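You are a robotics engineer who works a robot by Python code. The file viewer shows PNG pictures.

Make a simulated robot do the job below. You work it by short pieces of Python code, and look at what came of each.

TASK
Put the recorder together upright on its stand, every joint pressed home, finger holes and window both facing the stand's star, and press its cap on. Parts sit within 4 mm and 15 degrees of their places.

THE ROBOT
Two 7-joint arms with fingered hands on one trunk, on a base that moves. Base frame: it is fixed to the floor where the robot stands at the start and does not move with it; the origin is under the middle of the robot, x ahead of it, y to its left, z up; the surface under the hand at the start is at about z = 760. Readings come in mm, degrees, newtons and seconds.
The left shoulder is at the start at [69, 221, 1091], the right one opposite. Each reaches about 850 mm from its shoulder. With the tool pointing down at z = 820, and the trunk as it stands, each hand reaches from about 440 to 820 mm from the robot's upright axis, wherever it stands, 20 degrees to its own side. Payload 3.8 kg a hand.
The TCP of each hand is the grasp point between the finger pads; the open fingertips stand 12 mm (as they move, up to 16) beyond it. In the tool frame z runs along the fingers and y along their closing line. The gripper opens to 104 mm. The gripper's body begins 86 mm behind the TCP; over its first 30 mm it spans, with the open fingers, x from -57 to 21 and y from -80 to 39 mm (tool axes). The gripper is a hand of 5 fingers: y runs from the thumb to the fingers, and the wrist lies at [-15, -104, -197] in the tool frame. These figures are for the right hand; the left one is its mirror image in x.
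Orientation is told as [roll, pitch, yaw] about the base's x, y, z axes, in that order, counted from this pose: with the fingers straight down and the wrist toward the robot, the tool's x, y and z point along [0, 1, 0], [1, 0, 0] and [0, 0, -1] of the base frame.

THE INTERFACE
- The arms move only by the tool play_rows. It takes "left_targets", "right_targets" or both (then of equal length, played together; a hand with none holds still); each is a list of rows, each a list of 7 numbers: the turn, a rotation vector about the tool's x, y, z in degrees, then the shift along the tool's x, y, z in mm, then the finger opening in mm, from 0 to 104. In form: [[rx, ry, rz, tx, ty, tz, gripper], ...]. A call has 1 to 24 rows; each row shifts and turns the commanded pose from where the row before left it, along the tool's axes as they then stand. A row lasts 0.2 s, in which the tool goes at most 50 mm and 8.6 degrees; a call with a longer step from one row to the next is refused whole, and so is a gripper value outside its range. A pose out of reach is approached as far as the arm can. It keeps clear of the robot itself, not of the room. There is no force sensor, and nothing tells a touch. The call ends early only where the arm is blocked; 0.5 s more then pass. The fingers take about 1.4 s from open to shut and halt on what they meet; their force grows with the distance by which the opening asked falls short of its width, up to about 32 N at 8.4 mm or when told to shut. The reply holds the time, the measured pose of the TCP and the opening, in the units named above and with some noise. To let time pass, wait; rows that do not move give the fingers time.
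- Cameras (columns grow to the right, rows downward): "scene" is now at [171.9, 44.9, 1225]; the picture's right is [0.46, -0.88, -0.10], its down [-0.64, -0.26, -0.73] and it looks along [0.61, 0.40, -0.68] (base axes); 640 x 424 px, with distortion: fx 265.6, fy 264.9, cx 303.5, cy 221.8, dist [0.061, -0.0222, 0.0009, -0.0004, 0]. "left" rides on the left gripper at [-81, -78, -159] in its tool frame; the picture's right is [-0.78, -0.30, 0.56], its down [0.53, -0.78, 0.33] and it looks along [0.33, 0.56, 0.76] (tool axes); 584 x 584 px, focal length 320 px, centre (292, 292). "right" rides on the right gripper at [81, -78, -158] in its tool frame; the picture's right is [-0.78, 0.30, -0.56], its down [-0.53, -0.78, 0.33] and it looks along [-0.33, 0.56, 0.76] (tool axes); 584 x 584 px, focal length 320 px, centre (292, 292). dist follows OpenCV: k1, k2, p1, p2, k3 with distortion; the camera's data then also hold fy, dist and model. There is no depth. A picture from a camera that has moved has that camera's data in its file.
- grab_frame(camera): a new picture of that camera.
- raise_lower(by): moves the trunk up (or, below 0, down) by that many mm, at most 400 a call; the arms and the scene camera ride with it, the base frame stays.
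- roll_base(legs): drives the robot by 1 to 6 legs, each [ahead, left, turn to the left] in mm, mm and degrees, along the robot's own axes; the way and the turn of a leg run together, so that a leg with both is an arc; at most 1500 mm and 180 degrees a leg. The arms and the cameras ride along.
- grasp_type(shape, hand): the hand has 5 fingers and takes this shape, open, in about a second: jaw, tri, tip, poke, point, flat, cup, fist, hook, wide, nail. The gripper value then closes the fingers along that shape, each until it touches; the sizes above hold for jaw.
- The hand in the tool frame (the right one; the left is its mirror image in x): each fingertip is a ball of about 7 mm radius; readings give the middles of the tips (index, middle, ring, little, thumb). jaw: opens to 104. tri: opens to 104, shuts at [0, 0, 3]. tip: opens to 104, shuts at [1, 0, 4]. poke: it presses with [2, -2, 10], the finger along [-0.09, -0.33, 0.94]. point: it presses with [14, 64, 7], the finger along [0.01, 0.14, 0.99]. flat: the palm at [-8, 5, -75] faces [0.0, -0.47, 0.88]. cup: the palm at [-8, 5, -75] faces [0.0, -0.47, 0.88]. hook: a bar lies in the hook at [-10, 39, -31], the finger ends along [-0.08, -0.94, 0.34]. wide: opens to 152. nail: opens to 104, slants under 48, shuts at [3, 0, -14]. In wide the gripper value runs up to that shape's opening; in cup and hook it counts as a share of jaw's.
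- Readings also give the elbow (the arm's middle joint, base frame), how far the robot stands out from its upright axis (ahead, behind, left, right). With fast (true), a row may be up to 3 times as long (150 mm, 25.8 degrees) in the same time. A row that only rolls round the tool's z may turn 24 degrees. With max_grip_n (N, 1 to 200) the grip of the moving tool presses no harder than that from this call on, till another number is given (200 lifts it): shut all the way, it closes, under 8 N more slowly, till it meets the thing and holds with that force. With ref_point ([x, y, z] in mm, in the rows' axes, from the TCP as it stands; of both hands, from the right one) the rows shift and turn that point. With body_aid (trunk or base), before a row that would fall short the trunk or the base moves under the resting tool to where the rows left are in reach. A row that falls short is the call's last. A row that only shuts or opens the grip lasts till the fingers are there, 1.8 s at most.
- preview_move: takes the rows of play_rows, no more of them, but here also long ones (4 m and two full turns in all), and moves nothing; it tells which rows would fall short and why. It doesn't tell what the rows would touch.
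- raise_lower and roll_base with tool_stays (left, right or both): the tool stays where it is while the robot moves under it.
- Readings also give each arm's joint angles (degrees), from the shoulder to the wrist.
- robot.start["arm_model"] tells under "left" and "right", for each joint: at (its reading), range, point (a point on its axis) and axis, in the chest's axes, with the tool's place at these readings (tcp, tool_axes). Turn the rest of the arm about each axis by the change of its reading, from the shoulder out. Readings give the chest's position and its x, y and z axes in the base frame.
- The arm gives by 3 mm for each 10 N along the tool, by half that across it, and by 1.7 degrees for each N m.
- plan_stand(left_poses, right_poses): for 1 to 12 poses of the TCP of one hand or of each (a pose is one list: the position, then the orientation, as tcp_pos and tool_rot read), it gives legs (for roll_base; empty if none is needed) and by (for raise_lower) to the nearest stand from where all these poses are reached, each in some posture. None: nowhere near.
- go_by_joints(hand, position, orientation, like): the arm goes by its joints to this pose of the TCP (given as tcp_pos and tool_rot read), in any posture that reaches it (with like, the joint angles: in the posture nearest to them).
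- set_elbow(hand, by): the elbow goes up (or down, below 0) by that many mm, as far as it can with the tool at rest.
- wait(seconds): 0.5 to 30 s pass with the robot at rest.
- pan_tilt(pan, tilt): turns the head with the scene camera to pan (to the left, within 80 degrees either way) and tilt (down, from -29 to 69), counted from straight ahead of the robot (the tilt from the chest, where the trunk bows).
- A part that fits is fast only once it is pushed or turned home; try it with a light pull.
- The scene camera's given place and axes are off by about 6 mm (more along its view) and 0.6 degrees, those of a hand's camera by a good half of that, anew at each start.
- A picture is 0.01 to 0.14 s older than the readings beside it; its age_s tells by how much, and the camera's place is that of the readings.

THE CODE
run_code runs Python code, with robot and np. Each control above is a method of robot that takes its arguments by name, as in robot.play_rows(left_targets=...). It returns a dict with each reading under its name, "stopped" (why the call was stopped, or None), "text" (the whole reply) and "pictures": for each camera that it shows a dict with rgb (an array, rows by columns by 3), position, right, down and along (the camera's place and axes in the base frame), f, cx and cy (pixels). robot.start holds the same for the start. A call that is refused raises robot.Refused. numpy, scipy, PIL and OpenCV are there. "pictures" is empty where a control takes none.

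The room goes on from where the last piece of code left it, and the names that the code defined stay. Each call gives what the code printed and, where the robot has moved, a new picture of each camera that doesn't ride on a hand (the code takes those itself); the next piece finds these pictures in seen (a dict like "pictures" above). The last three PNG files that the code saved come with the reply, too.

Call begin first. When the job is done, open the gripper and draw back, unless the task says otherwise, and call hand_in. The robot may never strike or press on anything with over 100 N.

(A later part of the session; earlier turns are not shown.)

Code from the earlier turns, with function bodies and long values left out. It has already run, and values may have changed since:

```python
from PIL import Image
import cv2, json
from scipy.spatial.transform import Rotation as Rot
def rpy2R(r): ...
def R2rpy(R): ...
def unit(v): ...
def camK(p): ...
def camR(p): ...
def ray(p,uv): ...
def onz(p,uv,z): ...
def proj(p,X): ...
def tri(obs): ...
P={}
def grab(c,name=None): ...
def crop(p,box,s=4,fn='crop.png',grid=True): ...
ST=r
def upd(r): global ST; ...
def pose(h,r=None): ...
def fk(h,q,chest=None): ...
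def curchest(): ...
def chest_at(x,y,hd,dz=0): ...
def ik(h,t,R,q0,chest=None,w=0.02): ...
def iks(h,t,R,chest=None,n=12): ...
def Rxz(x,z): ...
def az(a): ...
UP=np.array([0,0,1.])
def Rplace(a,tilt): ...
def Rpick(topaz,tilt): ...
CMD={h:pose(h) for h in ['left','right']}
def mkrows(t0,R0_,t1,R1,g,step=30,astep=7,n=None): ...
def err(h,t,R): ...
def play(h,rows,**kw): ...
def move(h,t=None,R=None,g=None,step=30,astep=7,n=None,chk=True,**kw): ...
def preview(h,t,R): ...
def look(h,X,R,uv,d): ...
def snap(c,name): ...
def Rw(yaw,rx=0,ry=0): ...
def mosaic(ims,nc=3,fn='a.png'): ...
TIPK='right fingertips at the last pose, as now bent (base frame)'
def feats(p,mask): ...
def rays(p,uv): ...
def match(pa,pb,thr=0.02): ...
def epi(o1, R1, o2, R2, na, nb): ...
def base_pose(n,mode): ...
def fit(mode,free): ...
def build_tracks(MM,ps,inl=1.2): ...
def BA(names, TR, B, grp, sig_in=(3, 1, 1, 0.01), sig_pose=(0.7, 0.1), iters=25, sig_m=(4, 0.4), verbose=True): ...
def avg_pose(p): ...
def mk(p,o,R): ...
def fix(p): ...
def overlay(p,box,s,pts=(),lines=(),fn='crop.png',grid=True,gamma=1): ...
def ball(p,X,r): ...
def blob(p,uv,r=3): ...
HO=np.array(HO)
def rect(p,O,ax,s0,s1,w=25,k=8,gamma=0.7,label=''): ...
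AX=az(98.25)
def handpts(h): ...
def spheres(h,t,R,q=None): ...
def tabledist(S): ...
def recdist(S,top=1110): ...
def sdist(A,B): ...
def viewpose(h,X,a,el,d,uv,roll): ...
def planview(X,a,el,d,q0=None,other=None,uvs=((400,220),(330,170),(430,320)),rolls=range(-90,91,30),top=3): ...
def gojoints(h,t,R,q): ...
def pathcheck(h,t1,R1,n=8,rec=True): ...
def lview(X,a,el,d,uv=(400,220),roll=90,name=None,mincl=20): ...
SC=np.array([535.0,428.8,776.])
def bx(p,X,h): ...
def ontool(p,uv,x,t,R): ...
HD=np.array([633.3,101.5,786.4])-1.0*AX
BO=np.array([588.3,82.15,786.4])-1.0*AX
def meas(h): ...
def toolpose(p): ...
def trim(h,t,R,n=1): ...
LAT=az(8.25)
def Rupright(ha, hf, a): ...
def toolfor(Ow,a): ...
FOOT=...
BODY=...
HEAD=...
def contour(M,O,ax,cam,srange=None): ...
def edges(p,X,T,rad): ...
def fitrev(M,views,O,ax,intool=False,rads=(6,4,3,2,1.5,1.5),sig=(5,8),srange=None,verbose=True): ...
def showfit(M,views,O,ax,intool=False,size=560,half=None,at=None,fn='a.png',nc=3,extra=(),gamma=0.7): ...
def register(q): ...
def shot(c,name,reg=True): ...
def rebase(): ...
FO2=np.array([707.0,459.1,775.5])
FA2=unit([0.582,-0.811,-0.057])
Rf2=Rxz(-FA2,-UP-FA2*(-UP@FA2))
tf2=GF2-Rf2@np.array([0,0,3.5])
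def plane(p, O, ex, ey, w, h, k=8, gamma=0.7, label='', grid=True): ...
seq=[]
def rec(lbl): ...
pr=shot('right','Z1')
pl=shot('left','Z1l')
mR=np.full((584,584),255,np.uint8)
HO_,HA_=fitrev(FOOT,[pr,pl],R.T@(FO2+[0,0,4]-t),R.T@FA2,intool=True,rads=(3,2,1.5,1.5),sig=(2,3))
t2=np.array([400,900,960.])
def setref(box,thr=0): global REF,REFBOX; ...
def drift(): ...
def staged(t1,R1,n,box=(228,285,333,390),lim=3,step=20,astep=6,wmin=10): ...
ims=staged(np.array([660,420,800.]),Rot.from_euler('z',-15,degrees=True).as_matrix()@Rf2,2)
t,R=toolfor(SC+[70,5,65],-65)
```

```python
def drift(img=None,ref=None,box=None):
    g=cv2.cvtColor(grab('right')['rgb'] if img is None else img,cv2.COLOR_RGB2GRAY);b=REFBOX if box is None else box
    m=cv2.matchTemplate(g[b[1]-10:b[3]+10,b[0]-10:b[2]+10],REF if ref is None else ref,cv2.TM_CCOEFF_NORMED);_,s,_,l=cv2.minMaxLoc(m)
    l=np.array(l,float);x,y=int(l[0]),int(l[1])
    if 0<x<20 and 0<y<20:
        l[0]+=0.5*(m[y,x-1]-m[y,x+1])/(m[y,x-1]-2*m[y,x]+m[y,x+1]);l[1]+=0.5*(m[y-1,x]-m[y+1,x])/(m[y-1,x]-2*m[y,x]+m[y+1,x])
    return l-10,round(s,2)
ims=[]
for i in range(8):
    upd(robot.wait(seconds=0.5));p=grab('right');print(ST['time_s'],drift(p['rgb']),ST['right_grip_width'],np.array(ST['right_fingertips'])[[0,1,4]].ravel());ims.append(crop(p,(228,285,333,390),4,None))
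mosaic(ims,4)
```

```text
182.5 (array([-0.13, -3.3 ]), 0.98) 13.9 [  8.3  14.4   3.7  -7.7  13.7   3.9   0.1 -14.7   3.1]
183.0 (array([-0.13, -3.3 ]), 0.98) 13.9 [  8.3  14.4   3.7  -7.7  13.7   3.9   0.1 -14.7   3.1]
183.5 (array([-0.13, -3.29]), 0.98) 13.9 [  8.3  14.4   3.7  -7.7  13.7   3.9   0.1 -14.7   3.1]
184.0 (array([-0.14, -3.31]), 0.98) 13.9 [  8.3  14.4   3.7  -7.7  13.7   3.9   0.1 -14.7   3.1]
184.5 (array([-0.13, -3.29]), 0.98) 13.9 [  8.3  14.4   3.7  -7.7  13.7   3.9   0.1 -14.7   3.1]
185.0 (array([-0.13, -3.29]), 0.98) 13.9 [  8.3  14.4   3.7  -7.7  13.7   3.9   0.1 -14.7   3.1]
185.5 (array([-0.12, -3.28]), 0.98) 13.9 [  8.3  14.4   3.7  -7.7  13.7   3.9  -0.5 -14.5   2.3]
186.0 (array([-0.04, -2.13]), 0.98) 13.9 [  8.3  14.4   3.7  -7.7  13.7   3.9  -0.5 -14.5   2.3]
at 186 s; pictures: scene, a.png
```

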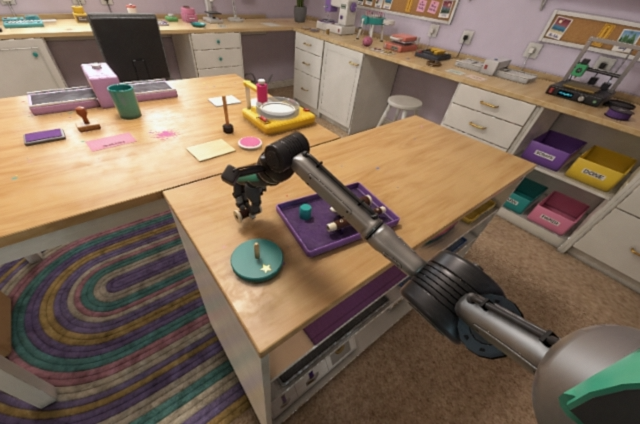

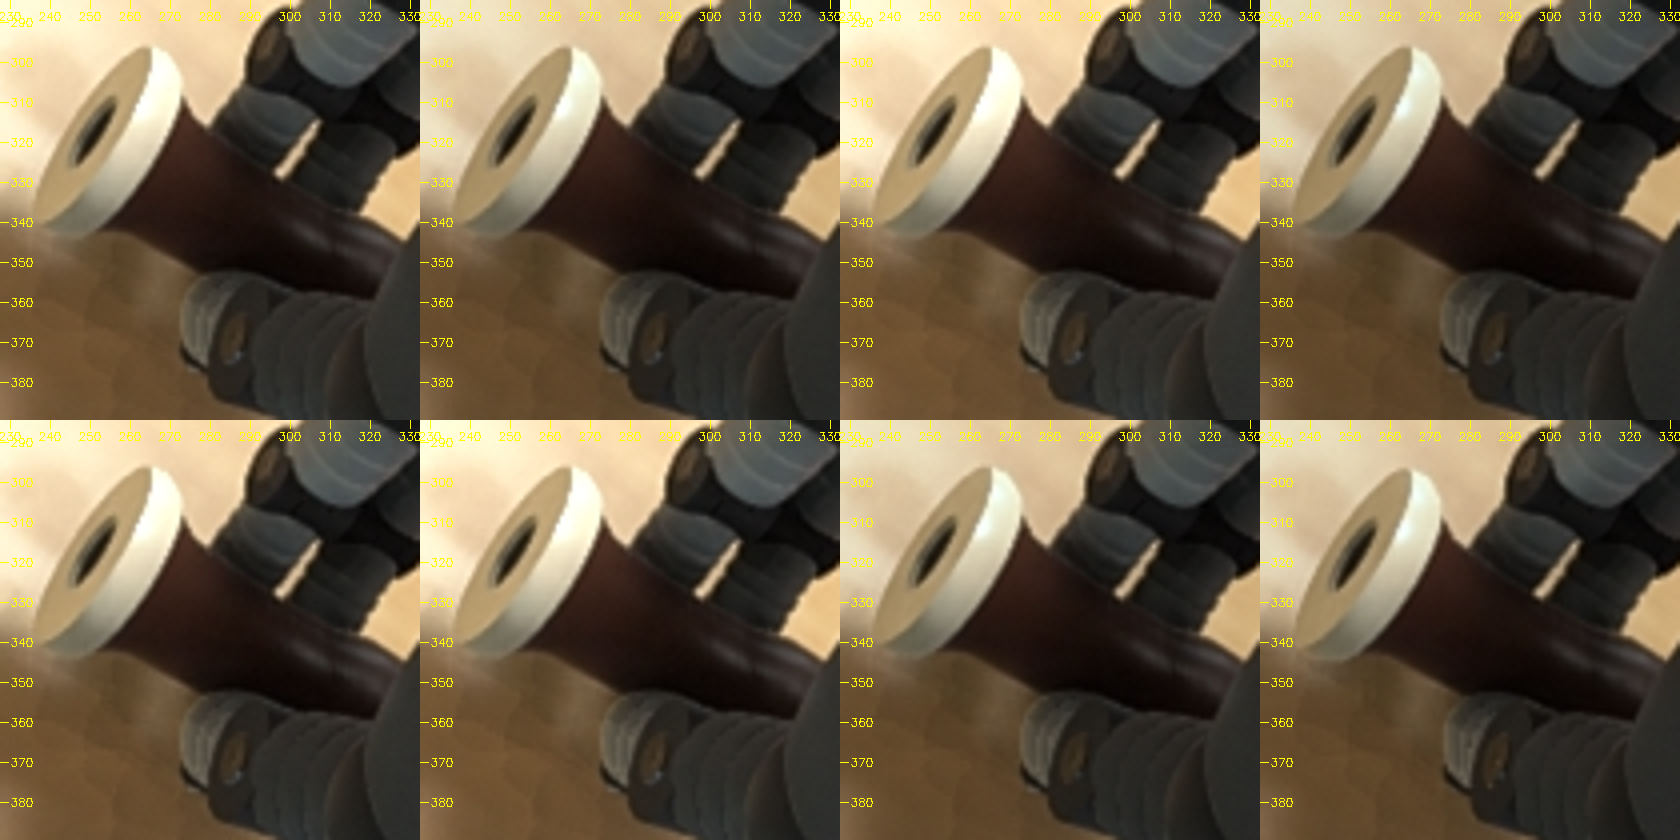

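```python
ims=staged(np.array([650,420,840.]),CMD['right'][1],1,lim=6)
t,R=toolfor(SC+[80,0,65],-65)
ims+=staged(t,R,5,lim=6,astep=5)
mosaic(ims,3)
print(ST['right_elbow'],ST['right_tcp_pos'])
```

```text
1 [-0.03 -2.1 ] 0.98 13.9 [ 59.  20. -34.  85.  37. -77.  12.]
1 [-0.93 -0.84] 0.87 13.9 [ 62.  19. -44.  90.  22. -83.  14.]
2 [-2.03  0.9 ] 0.9 13.9 [ 64.  18. -55.  92.   7. -88.  15.]
3 [-4.63  5.37] 0.79 13.9 [ 68.  16. -67.  92.  -5. -94.  14.]
4 [ 0.96 -3.01] 0.78 13.9 [ 70.  14. -78.  88. -17. -98.  10.]
5 [-1.13 -0.22] 0.85 13.4 [  71.   11.  -88.   83.  -28. -102.    6.]
[321.1, 265.6, 944.7] [615.7, 432.0, 873.9]
at 193 s; pictures: scene, a.png
```

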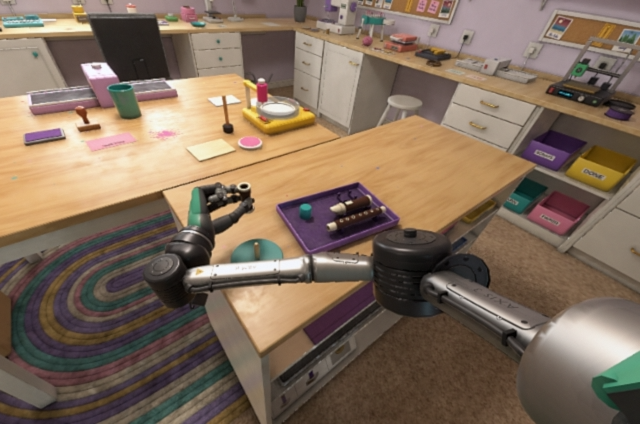

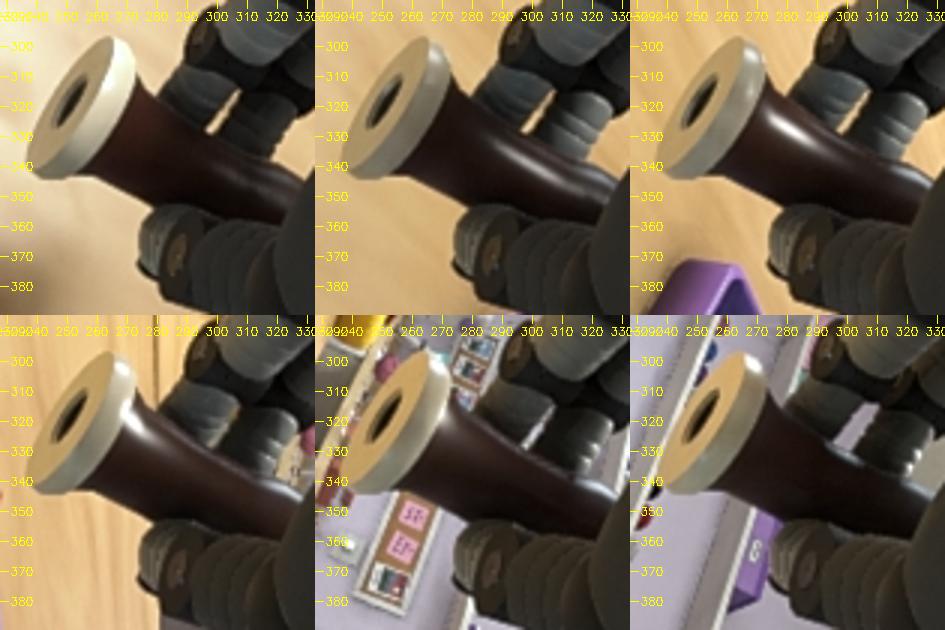

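```python
t,R=toolfor(SC+[0,0,65],-65);move('right',t,R,step=15)
t,R=toolfor(SC+[0,0,52],-65);move('right',t,R,step=6);trim('right',t,R)
pr=shot('right','W0');pr['mask']=mR;psn=shot('scene','W0s')
t,R=pr['tool'];Ow,aw=fitrev(FOOT,[pr,psn],R@HO_+t,R@HA_,rads=(3,2,1.5,1.5),sig=(1,2))
PEGM=dict(prof=[(0,5.3),(36,5.3),(42,3)],circ=[(42,3)])
showfit(FOOT,[pr,psn],Ow,aw,size=750,half=55,at=SC+[0,0,65],extra=[(PEGM,SC,UP)])
Image.fromarray(pr['rgb']).save('b.png');print(ST['right_grip_width'],ST['right_joint angles'])
```

```text
trim err [ 0.13 -0.17  0.2 ] [ 0.19  0.14 -0.02]
reg right 92 near 0 [ 0.03  0.03 -0.02  0.05  0.11  0.14]
reg scene 404 near 15 [ 0.42 -0.    0.03 -0.    0.02 -0.02]
fit n 245 med px 0.39 O [537.34 427.59 828.77] ax [ 0.5  3.9 99.9]
14.1 [57.4, 14.7, -82.6, 98.1, -43.4, -108.0, -1.8]
at 198 s; pictures: scene, a.png, b.png
```

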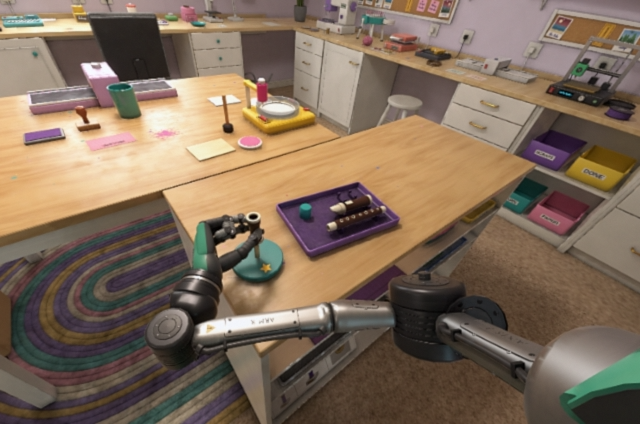

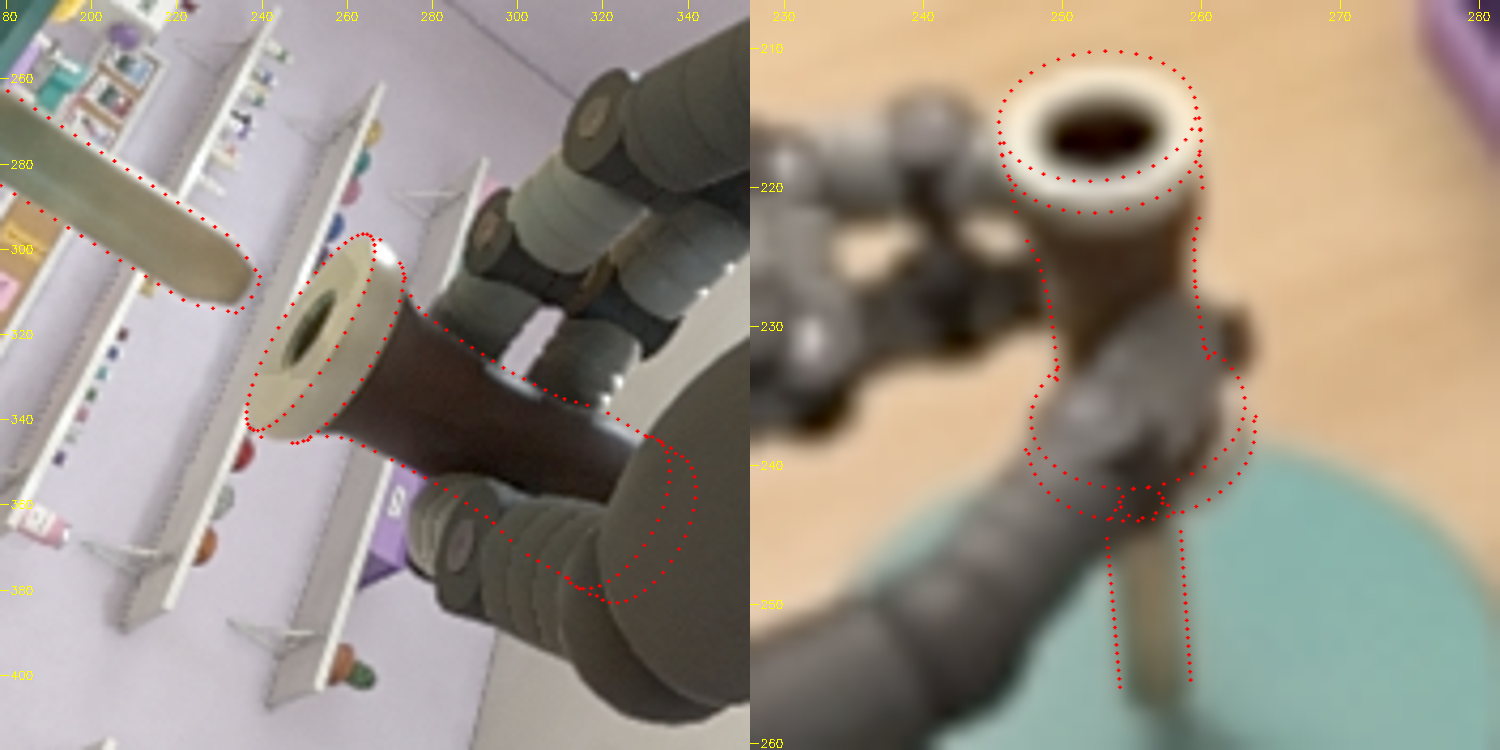

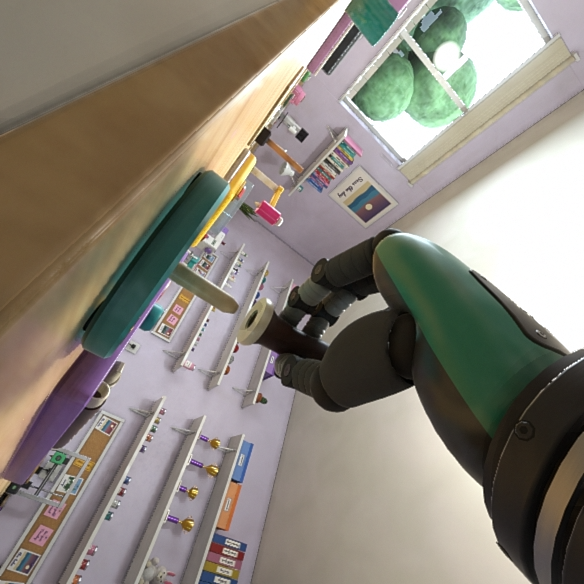

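```python
ms=np.zeros((584,640),np.uint8);ms[205:226,247:265]=255;psn['mask']=ms
Ow,aw=fitrev(FOOT,[pr,psn],R@HO_+t,R@HA_,rads=(2,1.5,1.5,1),sig=(0.4,3))
print(R.T@(Ow-t),R.T@aw, 'top',Ow+63*aw)
print('scene top centre at z=891:',onz(psn,(252.8,215.9),891))
mosaic([rect(pr,SC,UP,20,115,22,8),rect(psn,SC,UP,20,140,22,8)[:,200:]],1)
```

```text
fit n 163 med px 0.32 O [537.81 427.16 828.97] ax [ 0.4  4.1 99.9]
[31.81  0.86  5.78] [-1.    0.01 -0.02] top [538.04 429.71 891.92]
scene top centre at z=891: [535.33 430.18 891.  ]
at 198 s; pictures: a.png
```

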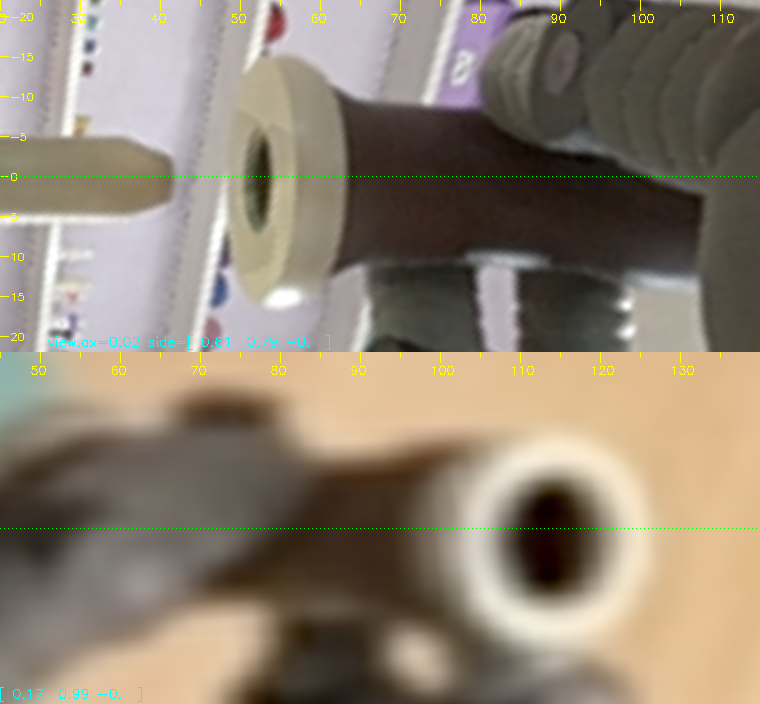

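```python
ims=[]
tb,Rb=toolfor(SC+[-0.6,-0.3,0],-65)
for h in [42,36,28,18]:
    move('right',tb+[0,0,h],Rb,step=3)
    p=fix(snap('right','tmp'));tm,Rm=toolpose(p);print(h,tm-tb-[0,0,h],ST['right_grip_width'],np.array(ST['right_fingertips'])[[0,1,4]].ravel())
    ims.append(rect(p,SC,UP,-15,95,22,7,label=str(h)))
    if tm[2]-tb[2]-h>2.5: break
mosaic(ims,2)
```

```text
42 [-5.02  0.24 -2.26] 14.1 [  9.5  14.3   4.1  -9.9  14.2   4.   -0.5 -14.5   2.3]
36 [-4.81 -0.26 -2.68] 13.5 [  8.7  14.5   4.   -8.4  13.7   4.4  -0.5 -14.5   2.3]
28 [-5.78 -0.82 -0.6 ] 13.4 [  8.7  14.5   4.   -8.   14.2   4.   -0.5 -14.5   2.3]
18 [-5.83  0.4  -1.64] 13.4 [  8.7  14.5   4.   -8.   14.2   4.   -0.5 -14.5   2.3]
at 204 s; pictures: scene, a.png
```

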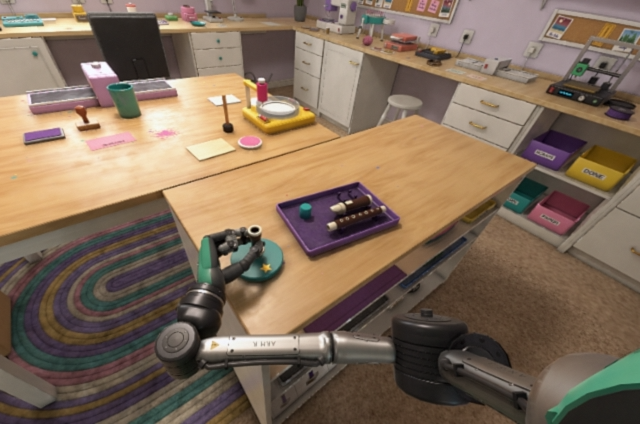

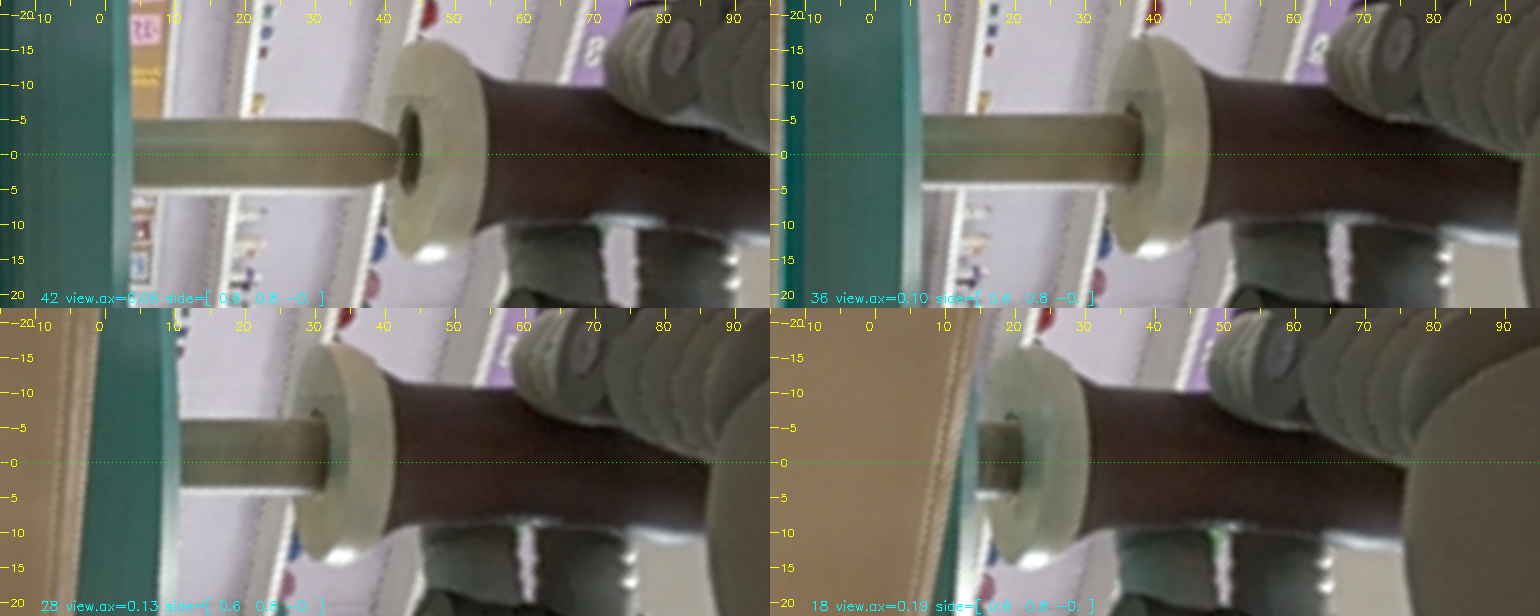

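```python
ims=[]
for h in [10,5,2,0,-2]:
    move('right',tb+[0,0,h],Rb,step=2.5)
    p=fix(snap('right','tmp'));tm,Rm=meas('right');print(h,tm-tb-[0,0,h],np.degrees(Rot.from_matrix(Rm@Rb.T).as_rotvec()),ST['right_grip_width'],np.array(ST['right_fingertips'])[[0,1,4]].ravel())
    ims.append(rect(p,SC,UP,-15,85,22,7,label=str(h)))
    if tm[2]-tb[2]-h>2.0: break
mosaic(ims,2)
```

```text
10 [-0.05 -1.55 -0.1 ] [0.26 0.25 0.08] 13.4 [  8.7  14.5   4.   -8.   14.2   4.   -0.5 -14.5   2.3]
5 [-0.12 -1.18  0.01] [0.33 0.22 0.06] 13.4 [  8.7  14.5   4.   -9.3  13.5   4.3  -0.5 -14.5   2.3]
2 [-0.41 -0.72  1.53] [0.21 0.24 0.05] 13.4 [  8.7  14.5   4.   -9.3  13.5   4.3  -0.5 -14.5   2.3]
0 [-0.63 -0.03  0.58] [0.29 0.23 0.11] 13.4 [  8.7  14.5   4.   -9.3  13.5   4.3  -0.5 -14.5   2.3]
-2 [-0.85 -0.87  0.85] [0.27 0.17 0.07] 13.3 [  8.7  14.5   4.   -8.9  12.5   4.   -0.5 -14.5   2.3]
at 210 s; pictures: scene, a.png
```

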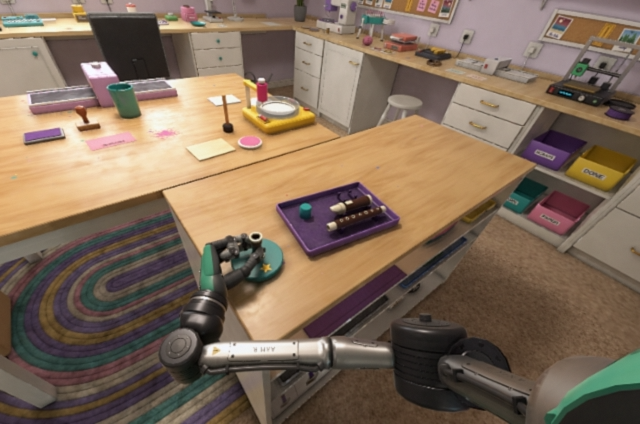

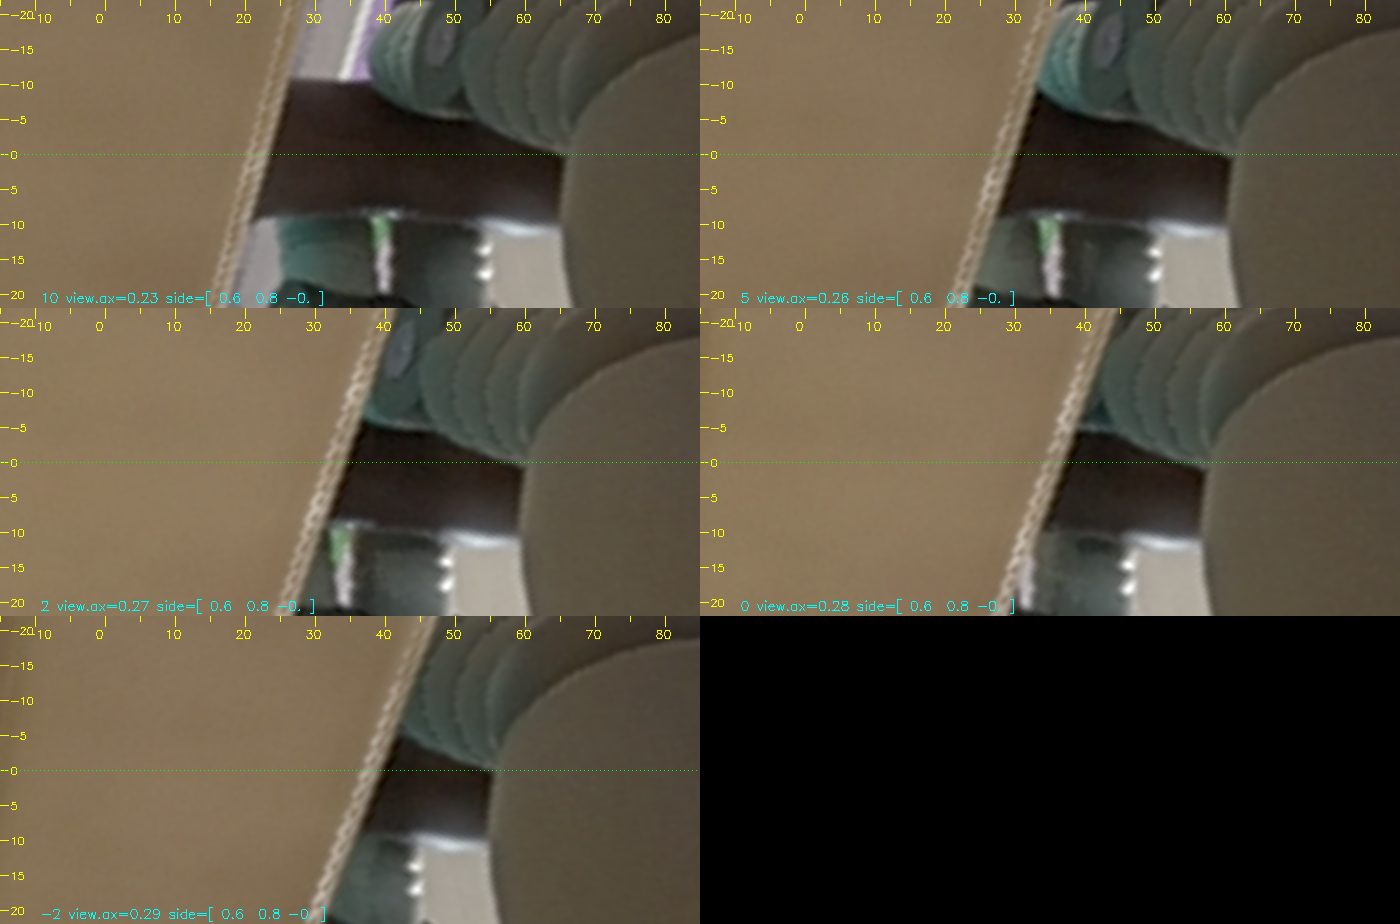

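```python
move('right',g=50)
print(ST['right_grip_width'])
move('right',tb+[0,0,75],Rb,step=10)
t=np.array([600,360,930.]);R=Rw(20);print(pathcheck('right',t,R),preview('right',t,R)['text'][:40])
move('right',t,R)
t=look('right',SC+[0,0,30],Rw(20),(190,290),290);move('right',t,Rw(20));p0=shot('right','V0')
move('right',[580,220,930],Rw(10))
p1=lview(SC+[0,0,50],135,15,230,(400,220),80,name='V1');p1=shot('left','V1')
p2=lview(SC+[0,0,50],100,20,230,(400,220),90,name='V2');p2=shot('left','V2')
vs=[p0,p1,p2]
FW,FWa=fitrev(FOOT,vs,SC,UP,rads=(3,2,1.5,1.5))
showfit(FOOT,vs,FW,FWa)
mosaic([rect(p,SC,UP,-10,80,22,8) for p in vs],1,'b.png')
```

```text
49.7
(array([ 71.6 , -54.4 , 281.54]), np.float64(0.0014351615195973186), array([  52.29,   -0.88,   -2.2 ,  101.09,   11.67, -105.51,  -10.81])) every row is in reach
right fingertips a
reg right 334 near 44 [-0.17 -0.18  0.45  0.07 -0.04  0.04]
reg left 291 near 25 [ 0.37  0.26  0.07 -0.06  0.03  0.03]
reg left 109 near 10 [ 1.57 -0.36 -0.19  0.01  0.04 -0.06]
fit n 483 med px 0.48 O [535.78 428.8  775.12] ax [ -0.4   0.2 100. ]
at 228 s; pictures: scene, a.png, b.png
```

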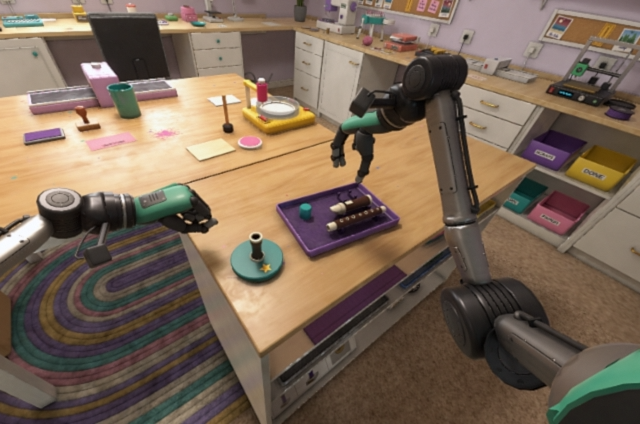

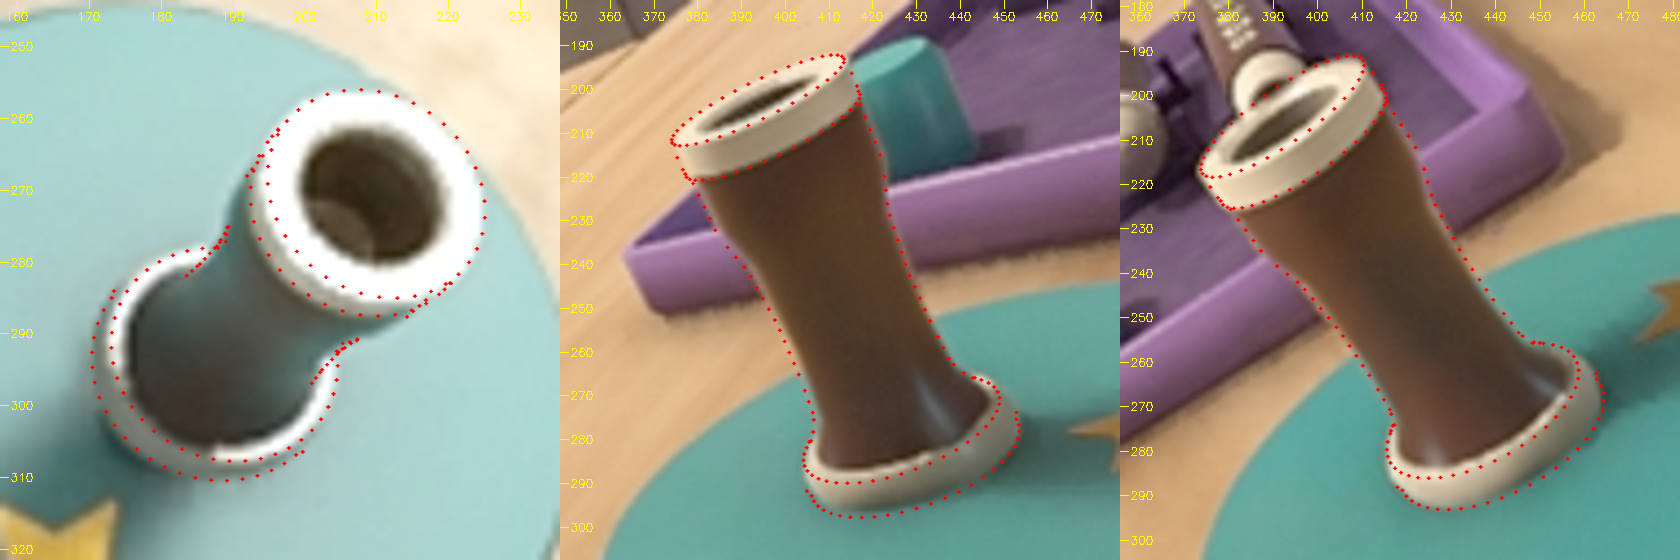

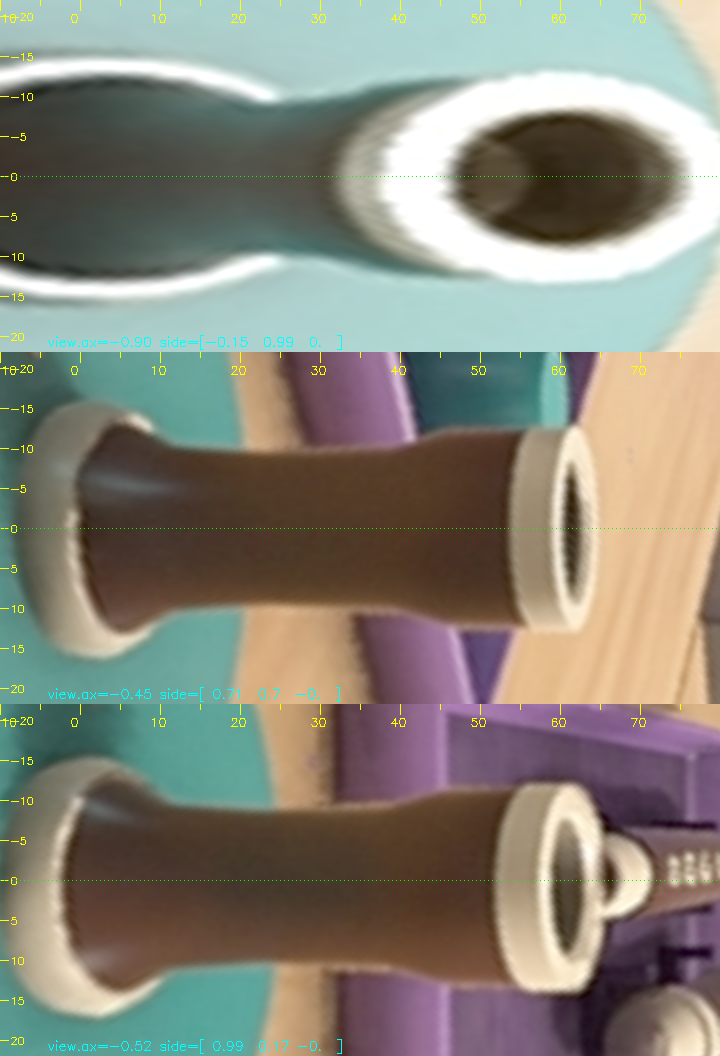

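```python
FOOT['prof']=[(0,15.8),(1,16.3),(4,16.3),(6,14.5),(9,12.3),(13,10.6),(20,10.0),(30,9.8),(40,10.5),(47,12.3),(56,12.4),(56.1,12.8),(62,12.8)];FOOT['circ']=[(0.3,16),(6,14.3),(56,12.8),(62,12.6)]
FW,FWa=fitrev(FOOT,vs,SC,UP,rads=(2,1.5,1.5))
lview(SC+[0,0,80],120,20,330,(400,220),80)
r=upd(robot.roll_base(legs=[[-55,0,0]]));print(r['stopped'],r['robot x, y, heading']);rebase()
bm=BO+AX*85
vs=[]
for i,(R,d) in enumerate([(Rw(10),270),(Rw(-12,0,-12),270),(Rw(5,-12,12),290)]):
    t=look('right',bm+[20,0,0],R,(175,290),d);pv=preview('right',t,R);tips=np.array(pv[TIPK]);print(t,pv['text'][:30],tips[:,2].min())
    if 'every row' in pv['text'] and tips[:,2].min()>825:
        move('right',t,R);vs.append(shot('right','B%d'%i))
BO2,BA2=fitrev(BODY,vs,BO,AX,rads=(3,2,1.5,1.5));HD2,HA2=fitrev(HEAD,vs,HD,AX,rads=(3,2,1.5,1.5))
Image.fromarray(np.vstack([rect(p,BO,AX,-10,185,18,7) for p in vs]+[rect(p,HD,AX,-10,185,20,7) for p in vs[:2]])).save('a.png')
for X in HO[[0,3,6]]:
    print(tri([(p,blob(p,proj(p,X),4)) for p in vs]))
```

```text
fit n 472 med px 0.49 O [535.08 429.49 776.19] ax [  1.1  -1.6 100. ]
None [-54.2, 515.1, -0.3]
[572.15  91.1  872.64] every row is in reach
right fi 870.0
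reg right 312 near 61 [ 1.95 -0.13 -0.4  -0.02  0.01 -0.02]
[550.16 124.54 885.07] every row is in reach
right fi 881.0
reg right 336 near 61 [ 0.63  0.06  0.43 -0.07 -0.02  0.05]
[538.16  74.11 862.91] every row is in reach
right fi 854.0
reg right 181 near 35 [ 1.6  -0.93  0.   -0.   -0.01  0.03]
fit n 666 med px 0.37 O [587.89  80.86 785.73] ax [-14.1  99.    0.6]
fit n 560 med px 0.35 O [633.11 101.48 784.71] ax [-15.2  98.8   2.4]
(array([567.76, 217.29, 797.75]), [array([0.3, 0. ]), array([ 0.1, -0. ]), array([-0.4,  0. ])])
(array([575.39, 161.77, 797.49]), [array([0.4, 0. ]), array([-0.,  0.]), array([-0.3,  0. ])])
(array([583.05, 107.29, 796.87]), [array([0.3, 0.1]), array([-0.1,  0. ]), array([-0.2, -0. ])])
at 238 s; pictures: scene, a.png
```

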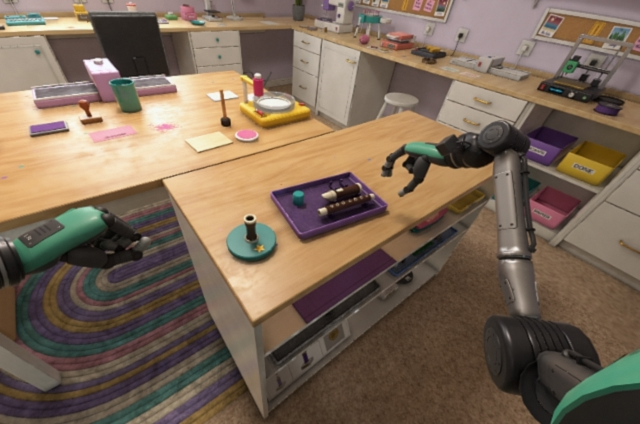

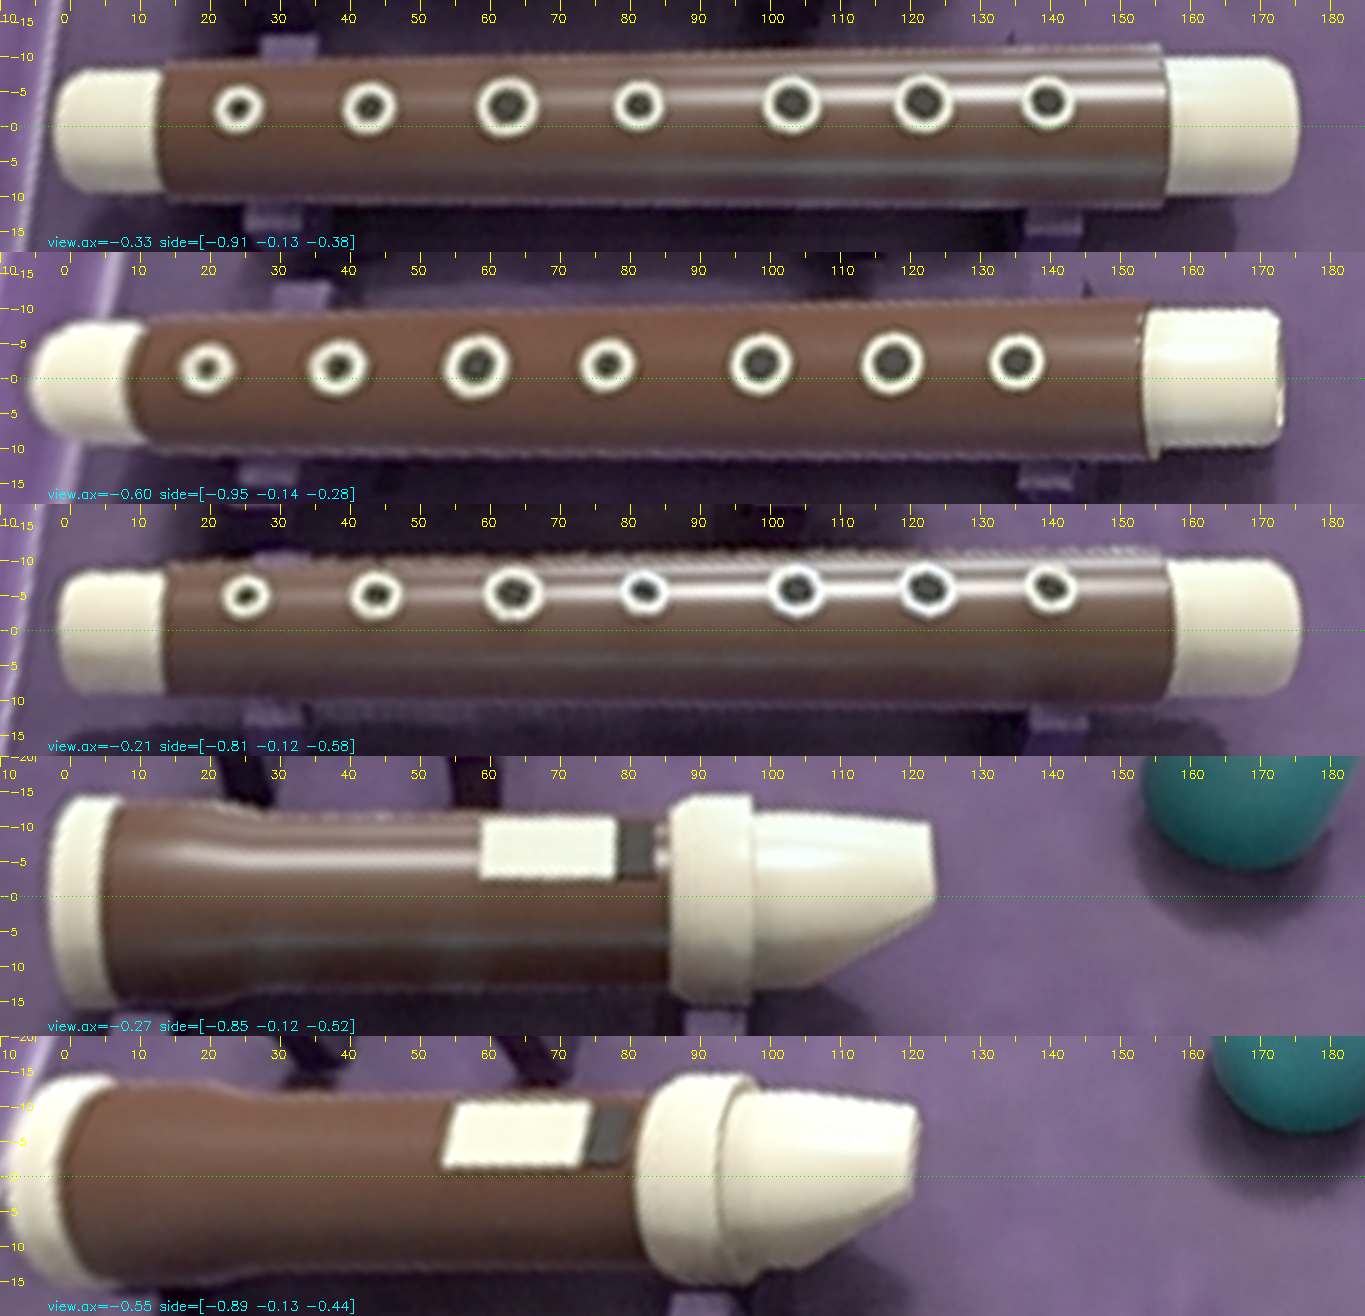

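```python
WO=np.array([1.6,-0.3,0.])
def pose(h,r=None):
    r=r or ST
    return np.array(r[h+'_tcp_pos'],float)+WO,rpy2R(r[h+'_tool_rot'])
def grab(c,name=None):
    p=robot.grab_frame(camera=c)['pictures'][c];p['position']=np.array(p['position'])+WO
    if name: P[name]=p
    return p
rebase()
BO=np.array([588.3,81.0,786.2])
Rb_=Rot.from_rotvec(-AX*np.radians(15)).as_matrix()@Rpick(98.25,0);print(Rb_.T)
GB=BO+AX*72;tb_=GB-Rb_@np.array([0,0,3.5])
print(preview('right',tb_,Rb_)['text'])
move('right',tb_+[0,0,70],Rb_,g=29,max_grip_n=18);move('right',tb_-Rb_[:,2]*28,Rb_,step=12);trim('right',tb_-Rb_[:,2]*28,Rb_)
p=lview(SC+[-20,-20,70],106,12,260,(420,290),90);print(p is None)
pl=shot('left','BP0l');pr=shot('right','BP0');t,R=pr['tool'];print(t-CMD['right'][0])
mosaic([plane(pl,GB+[0,0,15],-LAT,UP,70,50,5),cv2.resize(crop(pr,(130,230,410,430),2.5,None),(700,500))],2)
```

```text
[[-0.14  0.99  0.  ]
 [ 0.96  0.14  0.26]
 [ 0.26  0.04 -0.97]]
every row is in reach
right fingertips at the last pose, as now bent (base frame): [[606.0, 165.0, 794.0], [608.0, 148.0, 794.0], [558.0, 125.0, 840.0], [556.0, 113.0, 847.0], [545.0, 148.0, 778.0]]
trim err [ 1.07 -0.4   0.68] [-0.2   0.29 -0.4 ]
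False
reg left 53 near 17 [-1.18 -0.21 -0.42 -0.04  0.02 -0.05]
reg right 184 near 18 [ 0.39  0.6  -1.95 -0.06 -0.02  0.03]
[ 1.18  0.25 -0.92]
at 244 s; pictures: scene, a.png
```

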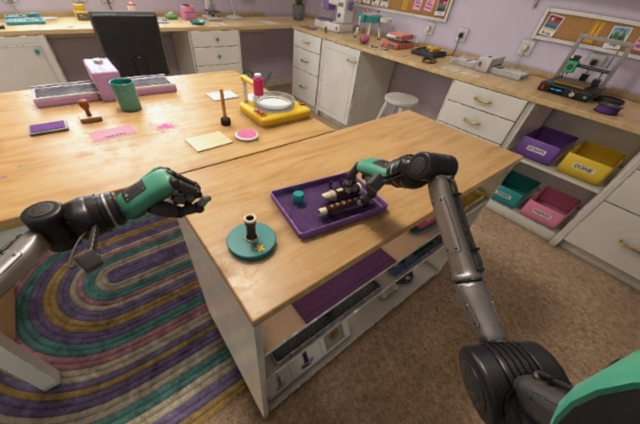

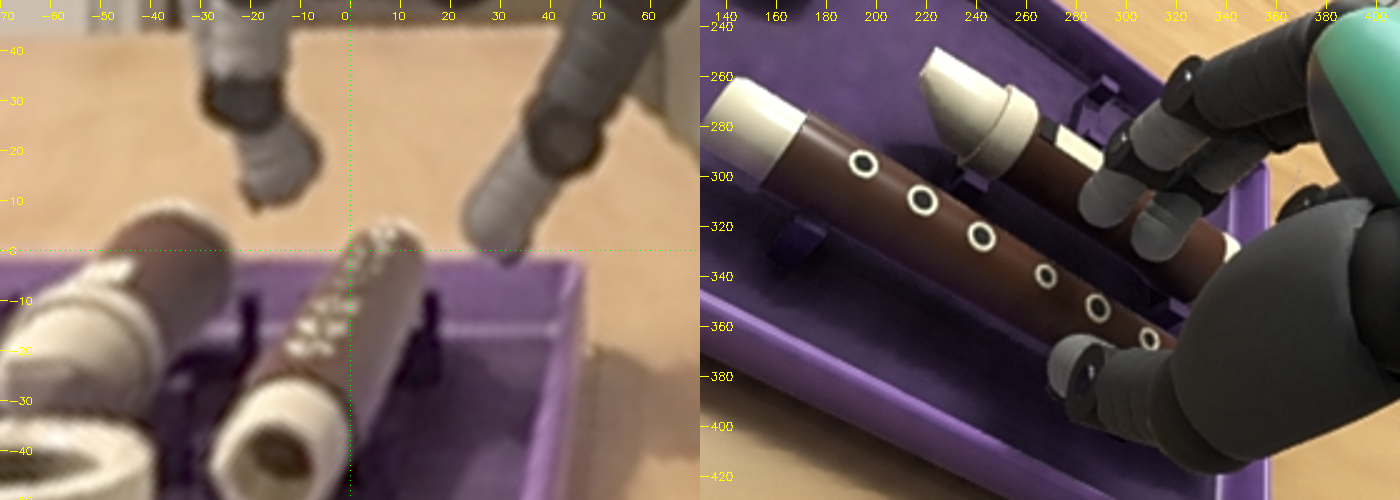

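```python
move('right',tb_+[0.2,0,0.6],Rb_,step=5)
pl=shot('left','BP1l');pr=shot('right','BP1');t,R=pr['tool'];print(t-tb_,meas('right')[0]-tb_,ST['right_fingertips'])
print('axis in tool',R.T@(GB-t),R.T@AX)
mosaic([plane(pl,GB,-LAT,UP,58,42,6)[:500,:690],cv2.resize(rect(pr,BO,AX,20,130,40,6),(690,500))],2)
```

```text
reg left 44 near 10 [-1.21 -0.17 -0.4  -0.05  0.03 -0.05]
reg right 157 near 16 [ 0.09  0.19 -0.36 -0.03  0.   -0.  ]
[ 1.07 -0.65  0.62] [ 0.99 -0.76  0.95] [[8.8, 21.7, 4.4], [-9.1, 20.1, 3.7], [-25.3, -7.5, -54.9], [-36.0, -8.8, -61.2], [0.5, -21.8, 3.0]]
axis in tool [ 0.81 -1.07  3.85] [ 1.   -0.01 -0.01]
at 247 s; pictures: scene, a.png
```

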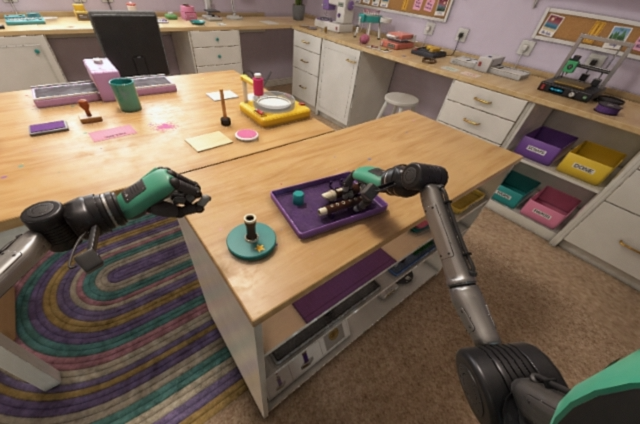

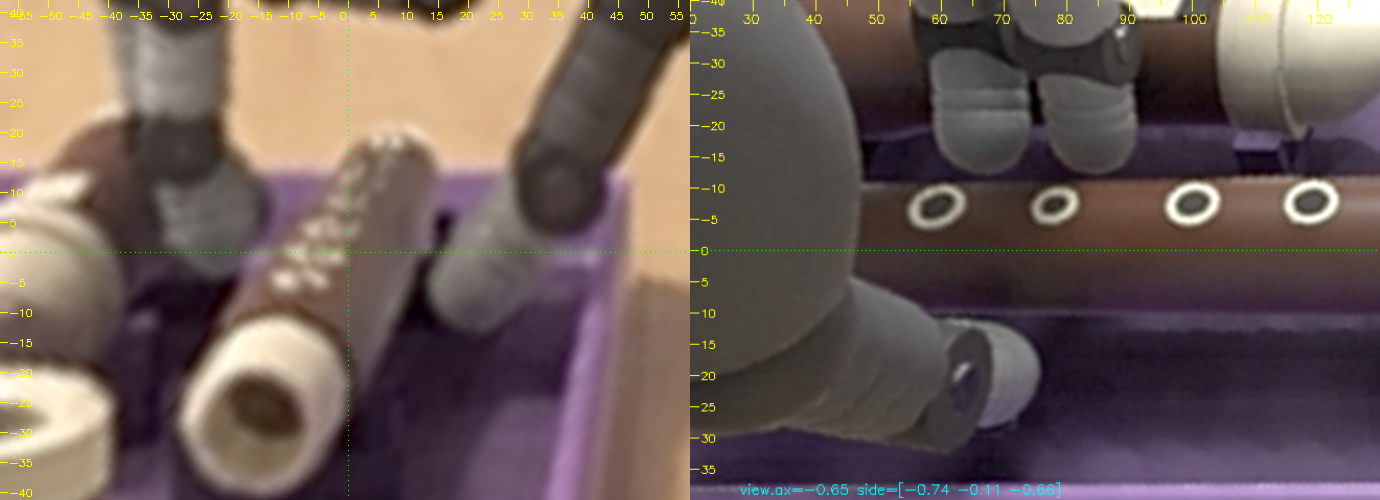

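```python
move('right',CMD['right'][0]+Rb_@[0,-0.6,0.5],Rb_)
move('right',g=0,max_grip_n=18)
def holes(p,O,ax,fr,ss=(139.7,122.2,104.2,82.7),verbose=False):
    out=[]
    for s in ss:
        X=O+s*ax+fr*(9.9+1.6*(s-14.3)/141);out.append(blob(p,proj(p,X),4))
    return np.array(out)
HS=(HO-BO)@AX;print(HS)
pr=shot('right','BP2');t,R=pr['tool'];HO_,HA_=R.T@(BO-t),R.T@AX;HF_=R.T@unit(UP-LAT*0.08)
ims=[]
def mon(lbl):
    p=fix(snap('right','tmp'));t,R=meas('right');p['tool']=(t,R)
    h=holes(p,R@HO_+t,R@HA_,R@HF_,HS[:3]);print(lbl,ST['time_s'],ST['right_grip_width'],np.array(ST['right_fingertips'])[[0,1,4]].ravel(),h.ravel())
    ims.append(rect(p,R@HO_+t,R@HA_,40,185,20,5,label=lbl))
mon('closed');t0=CMD['right'][0].copy()
move('right',t0+[0,0,4],Rb_,step=2);mon('lift');robot.wait(seconds=6);mon('6s');robot.wait(seconds=6);mon('12s')
mosaic(ims,2)
```

```text
[137.37 120.31 102.25  81.21  63.16  44.08  26.  ]
reg right 162 near 10 [ 0.3  -0.33  0.1  -0.06 -0.09  0.06]
closed 249.9 14.5 [  9.4  15.    3.6  -8.1  15.6   3.3  -0.6 -14.3   2.9] [208.63 280.03 234.8  296.72 260.65 312.46]
lift 251.2 14.4 [  9.4  15.    3.6  -8.1  15.6   3.3  -0.6 -14.3   2.9] [208.63 279.28 235.3  295.22 261.9  311.46]
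6s 257.7 13.8 [  9.4  15.    3.6  -8.5  14.9   2.8   1.1 -13.9   2.5] [208.88 278.28 234.8  298.47 265.15 313.71]
12s 264.2 13.8 [  9.4  15.    3.6  -8.5  14.9   2.8   1.1 -13.9   2.5] [208.88 278.28 234.8  298.47 264.65 314.21]
at 264 s; pictures: scene, a.png
```

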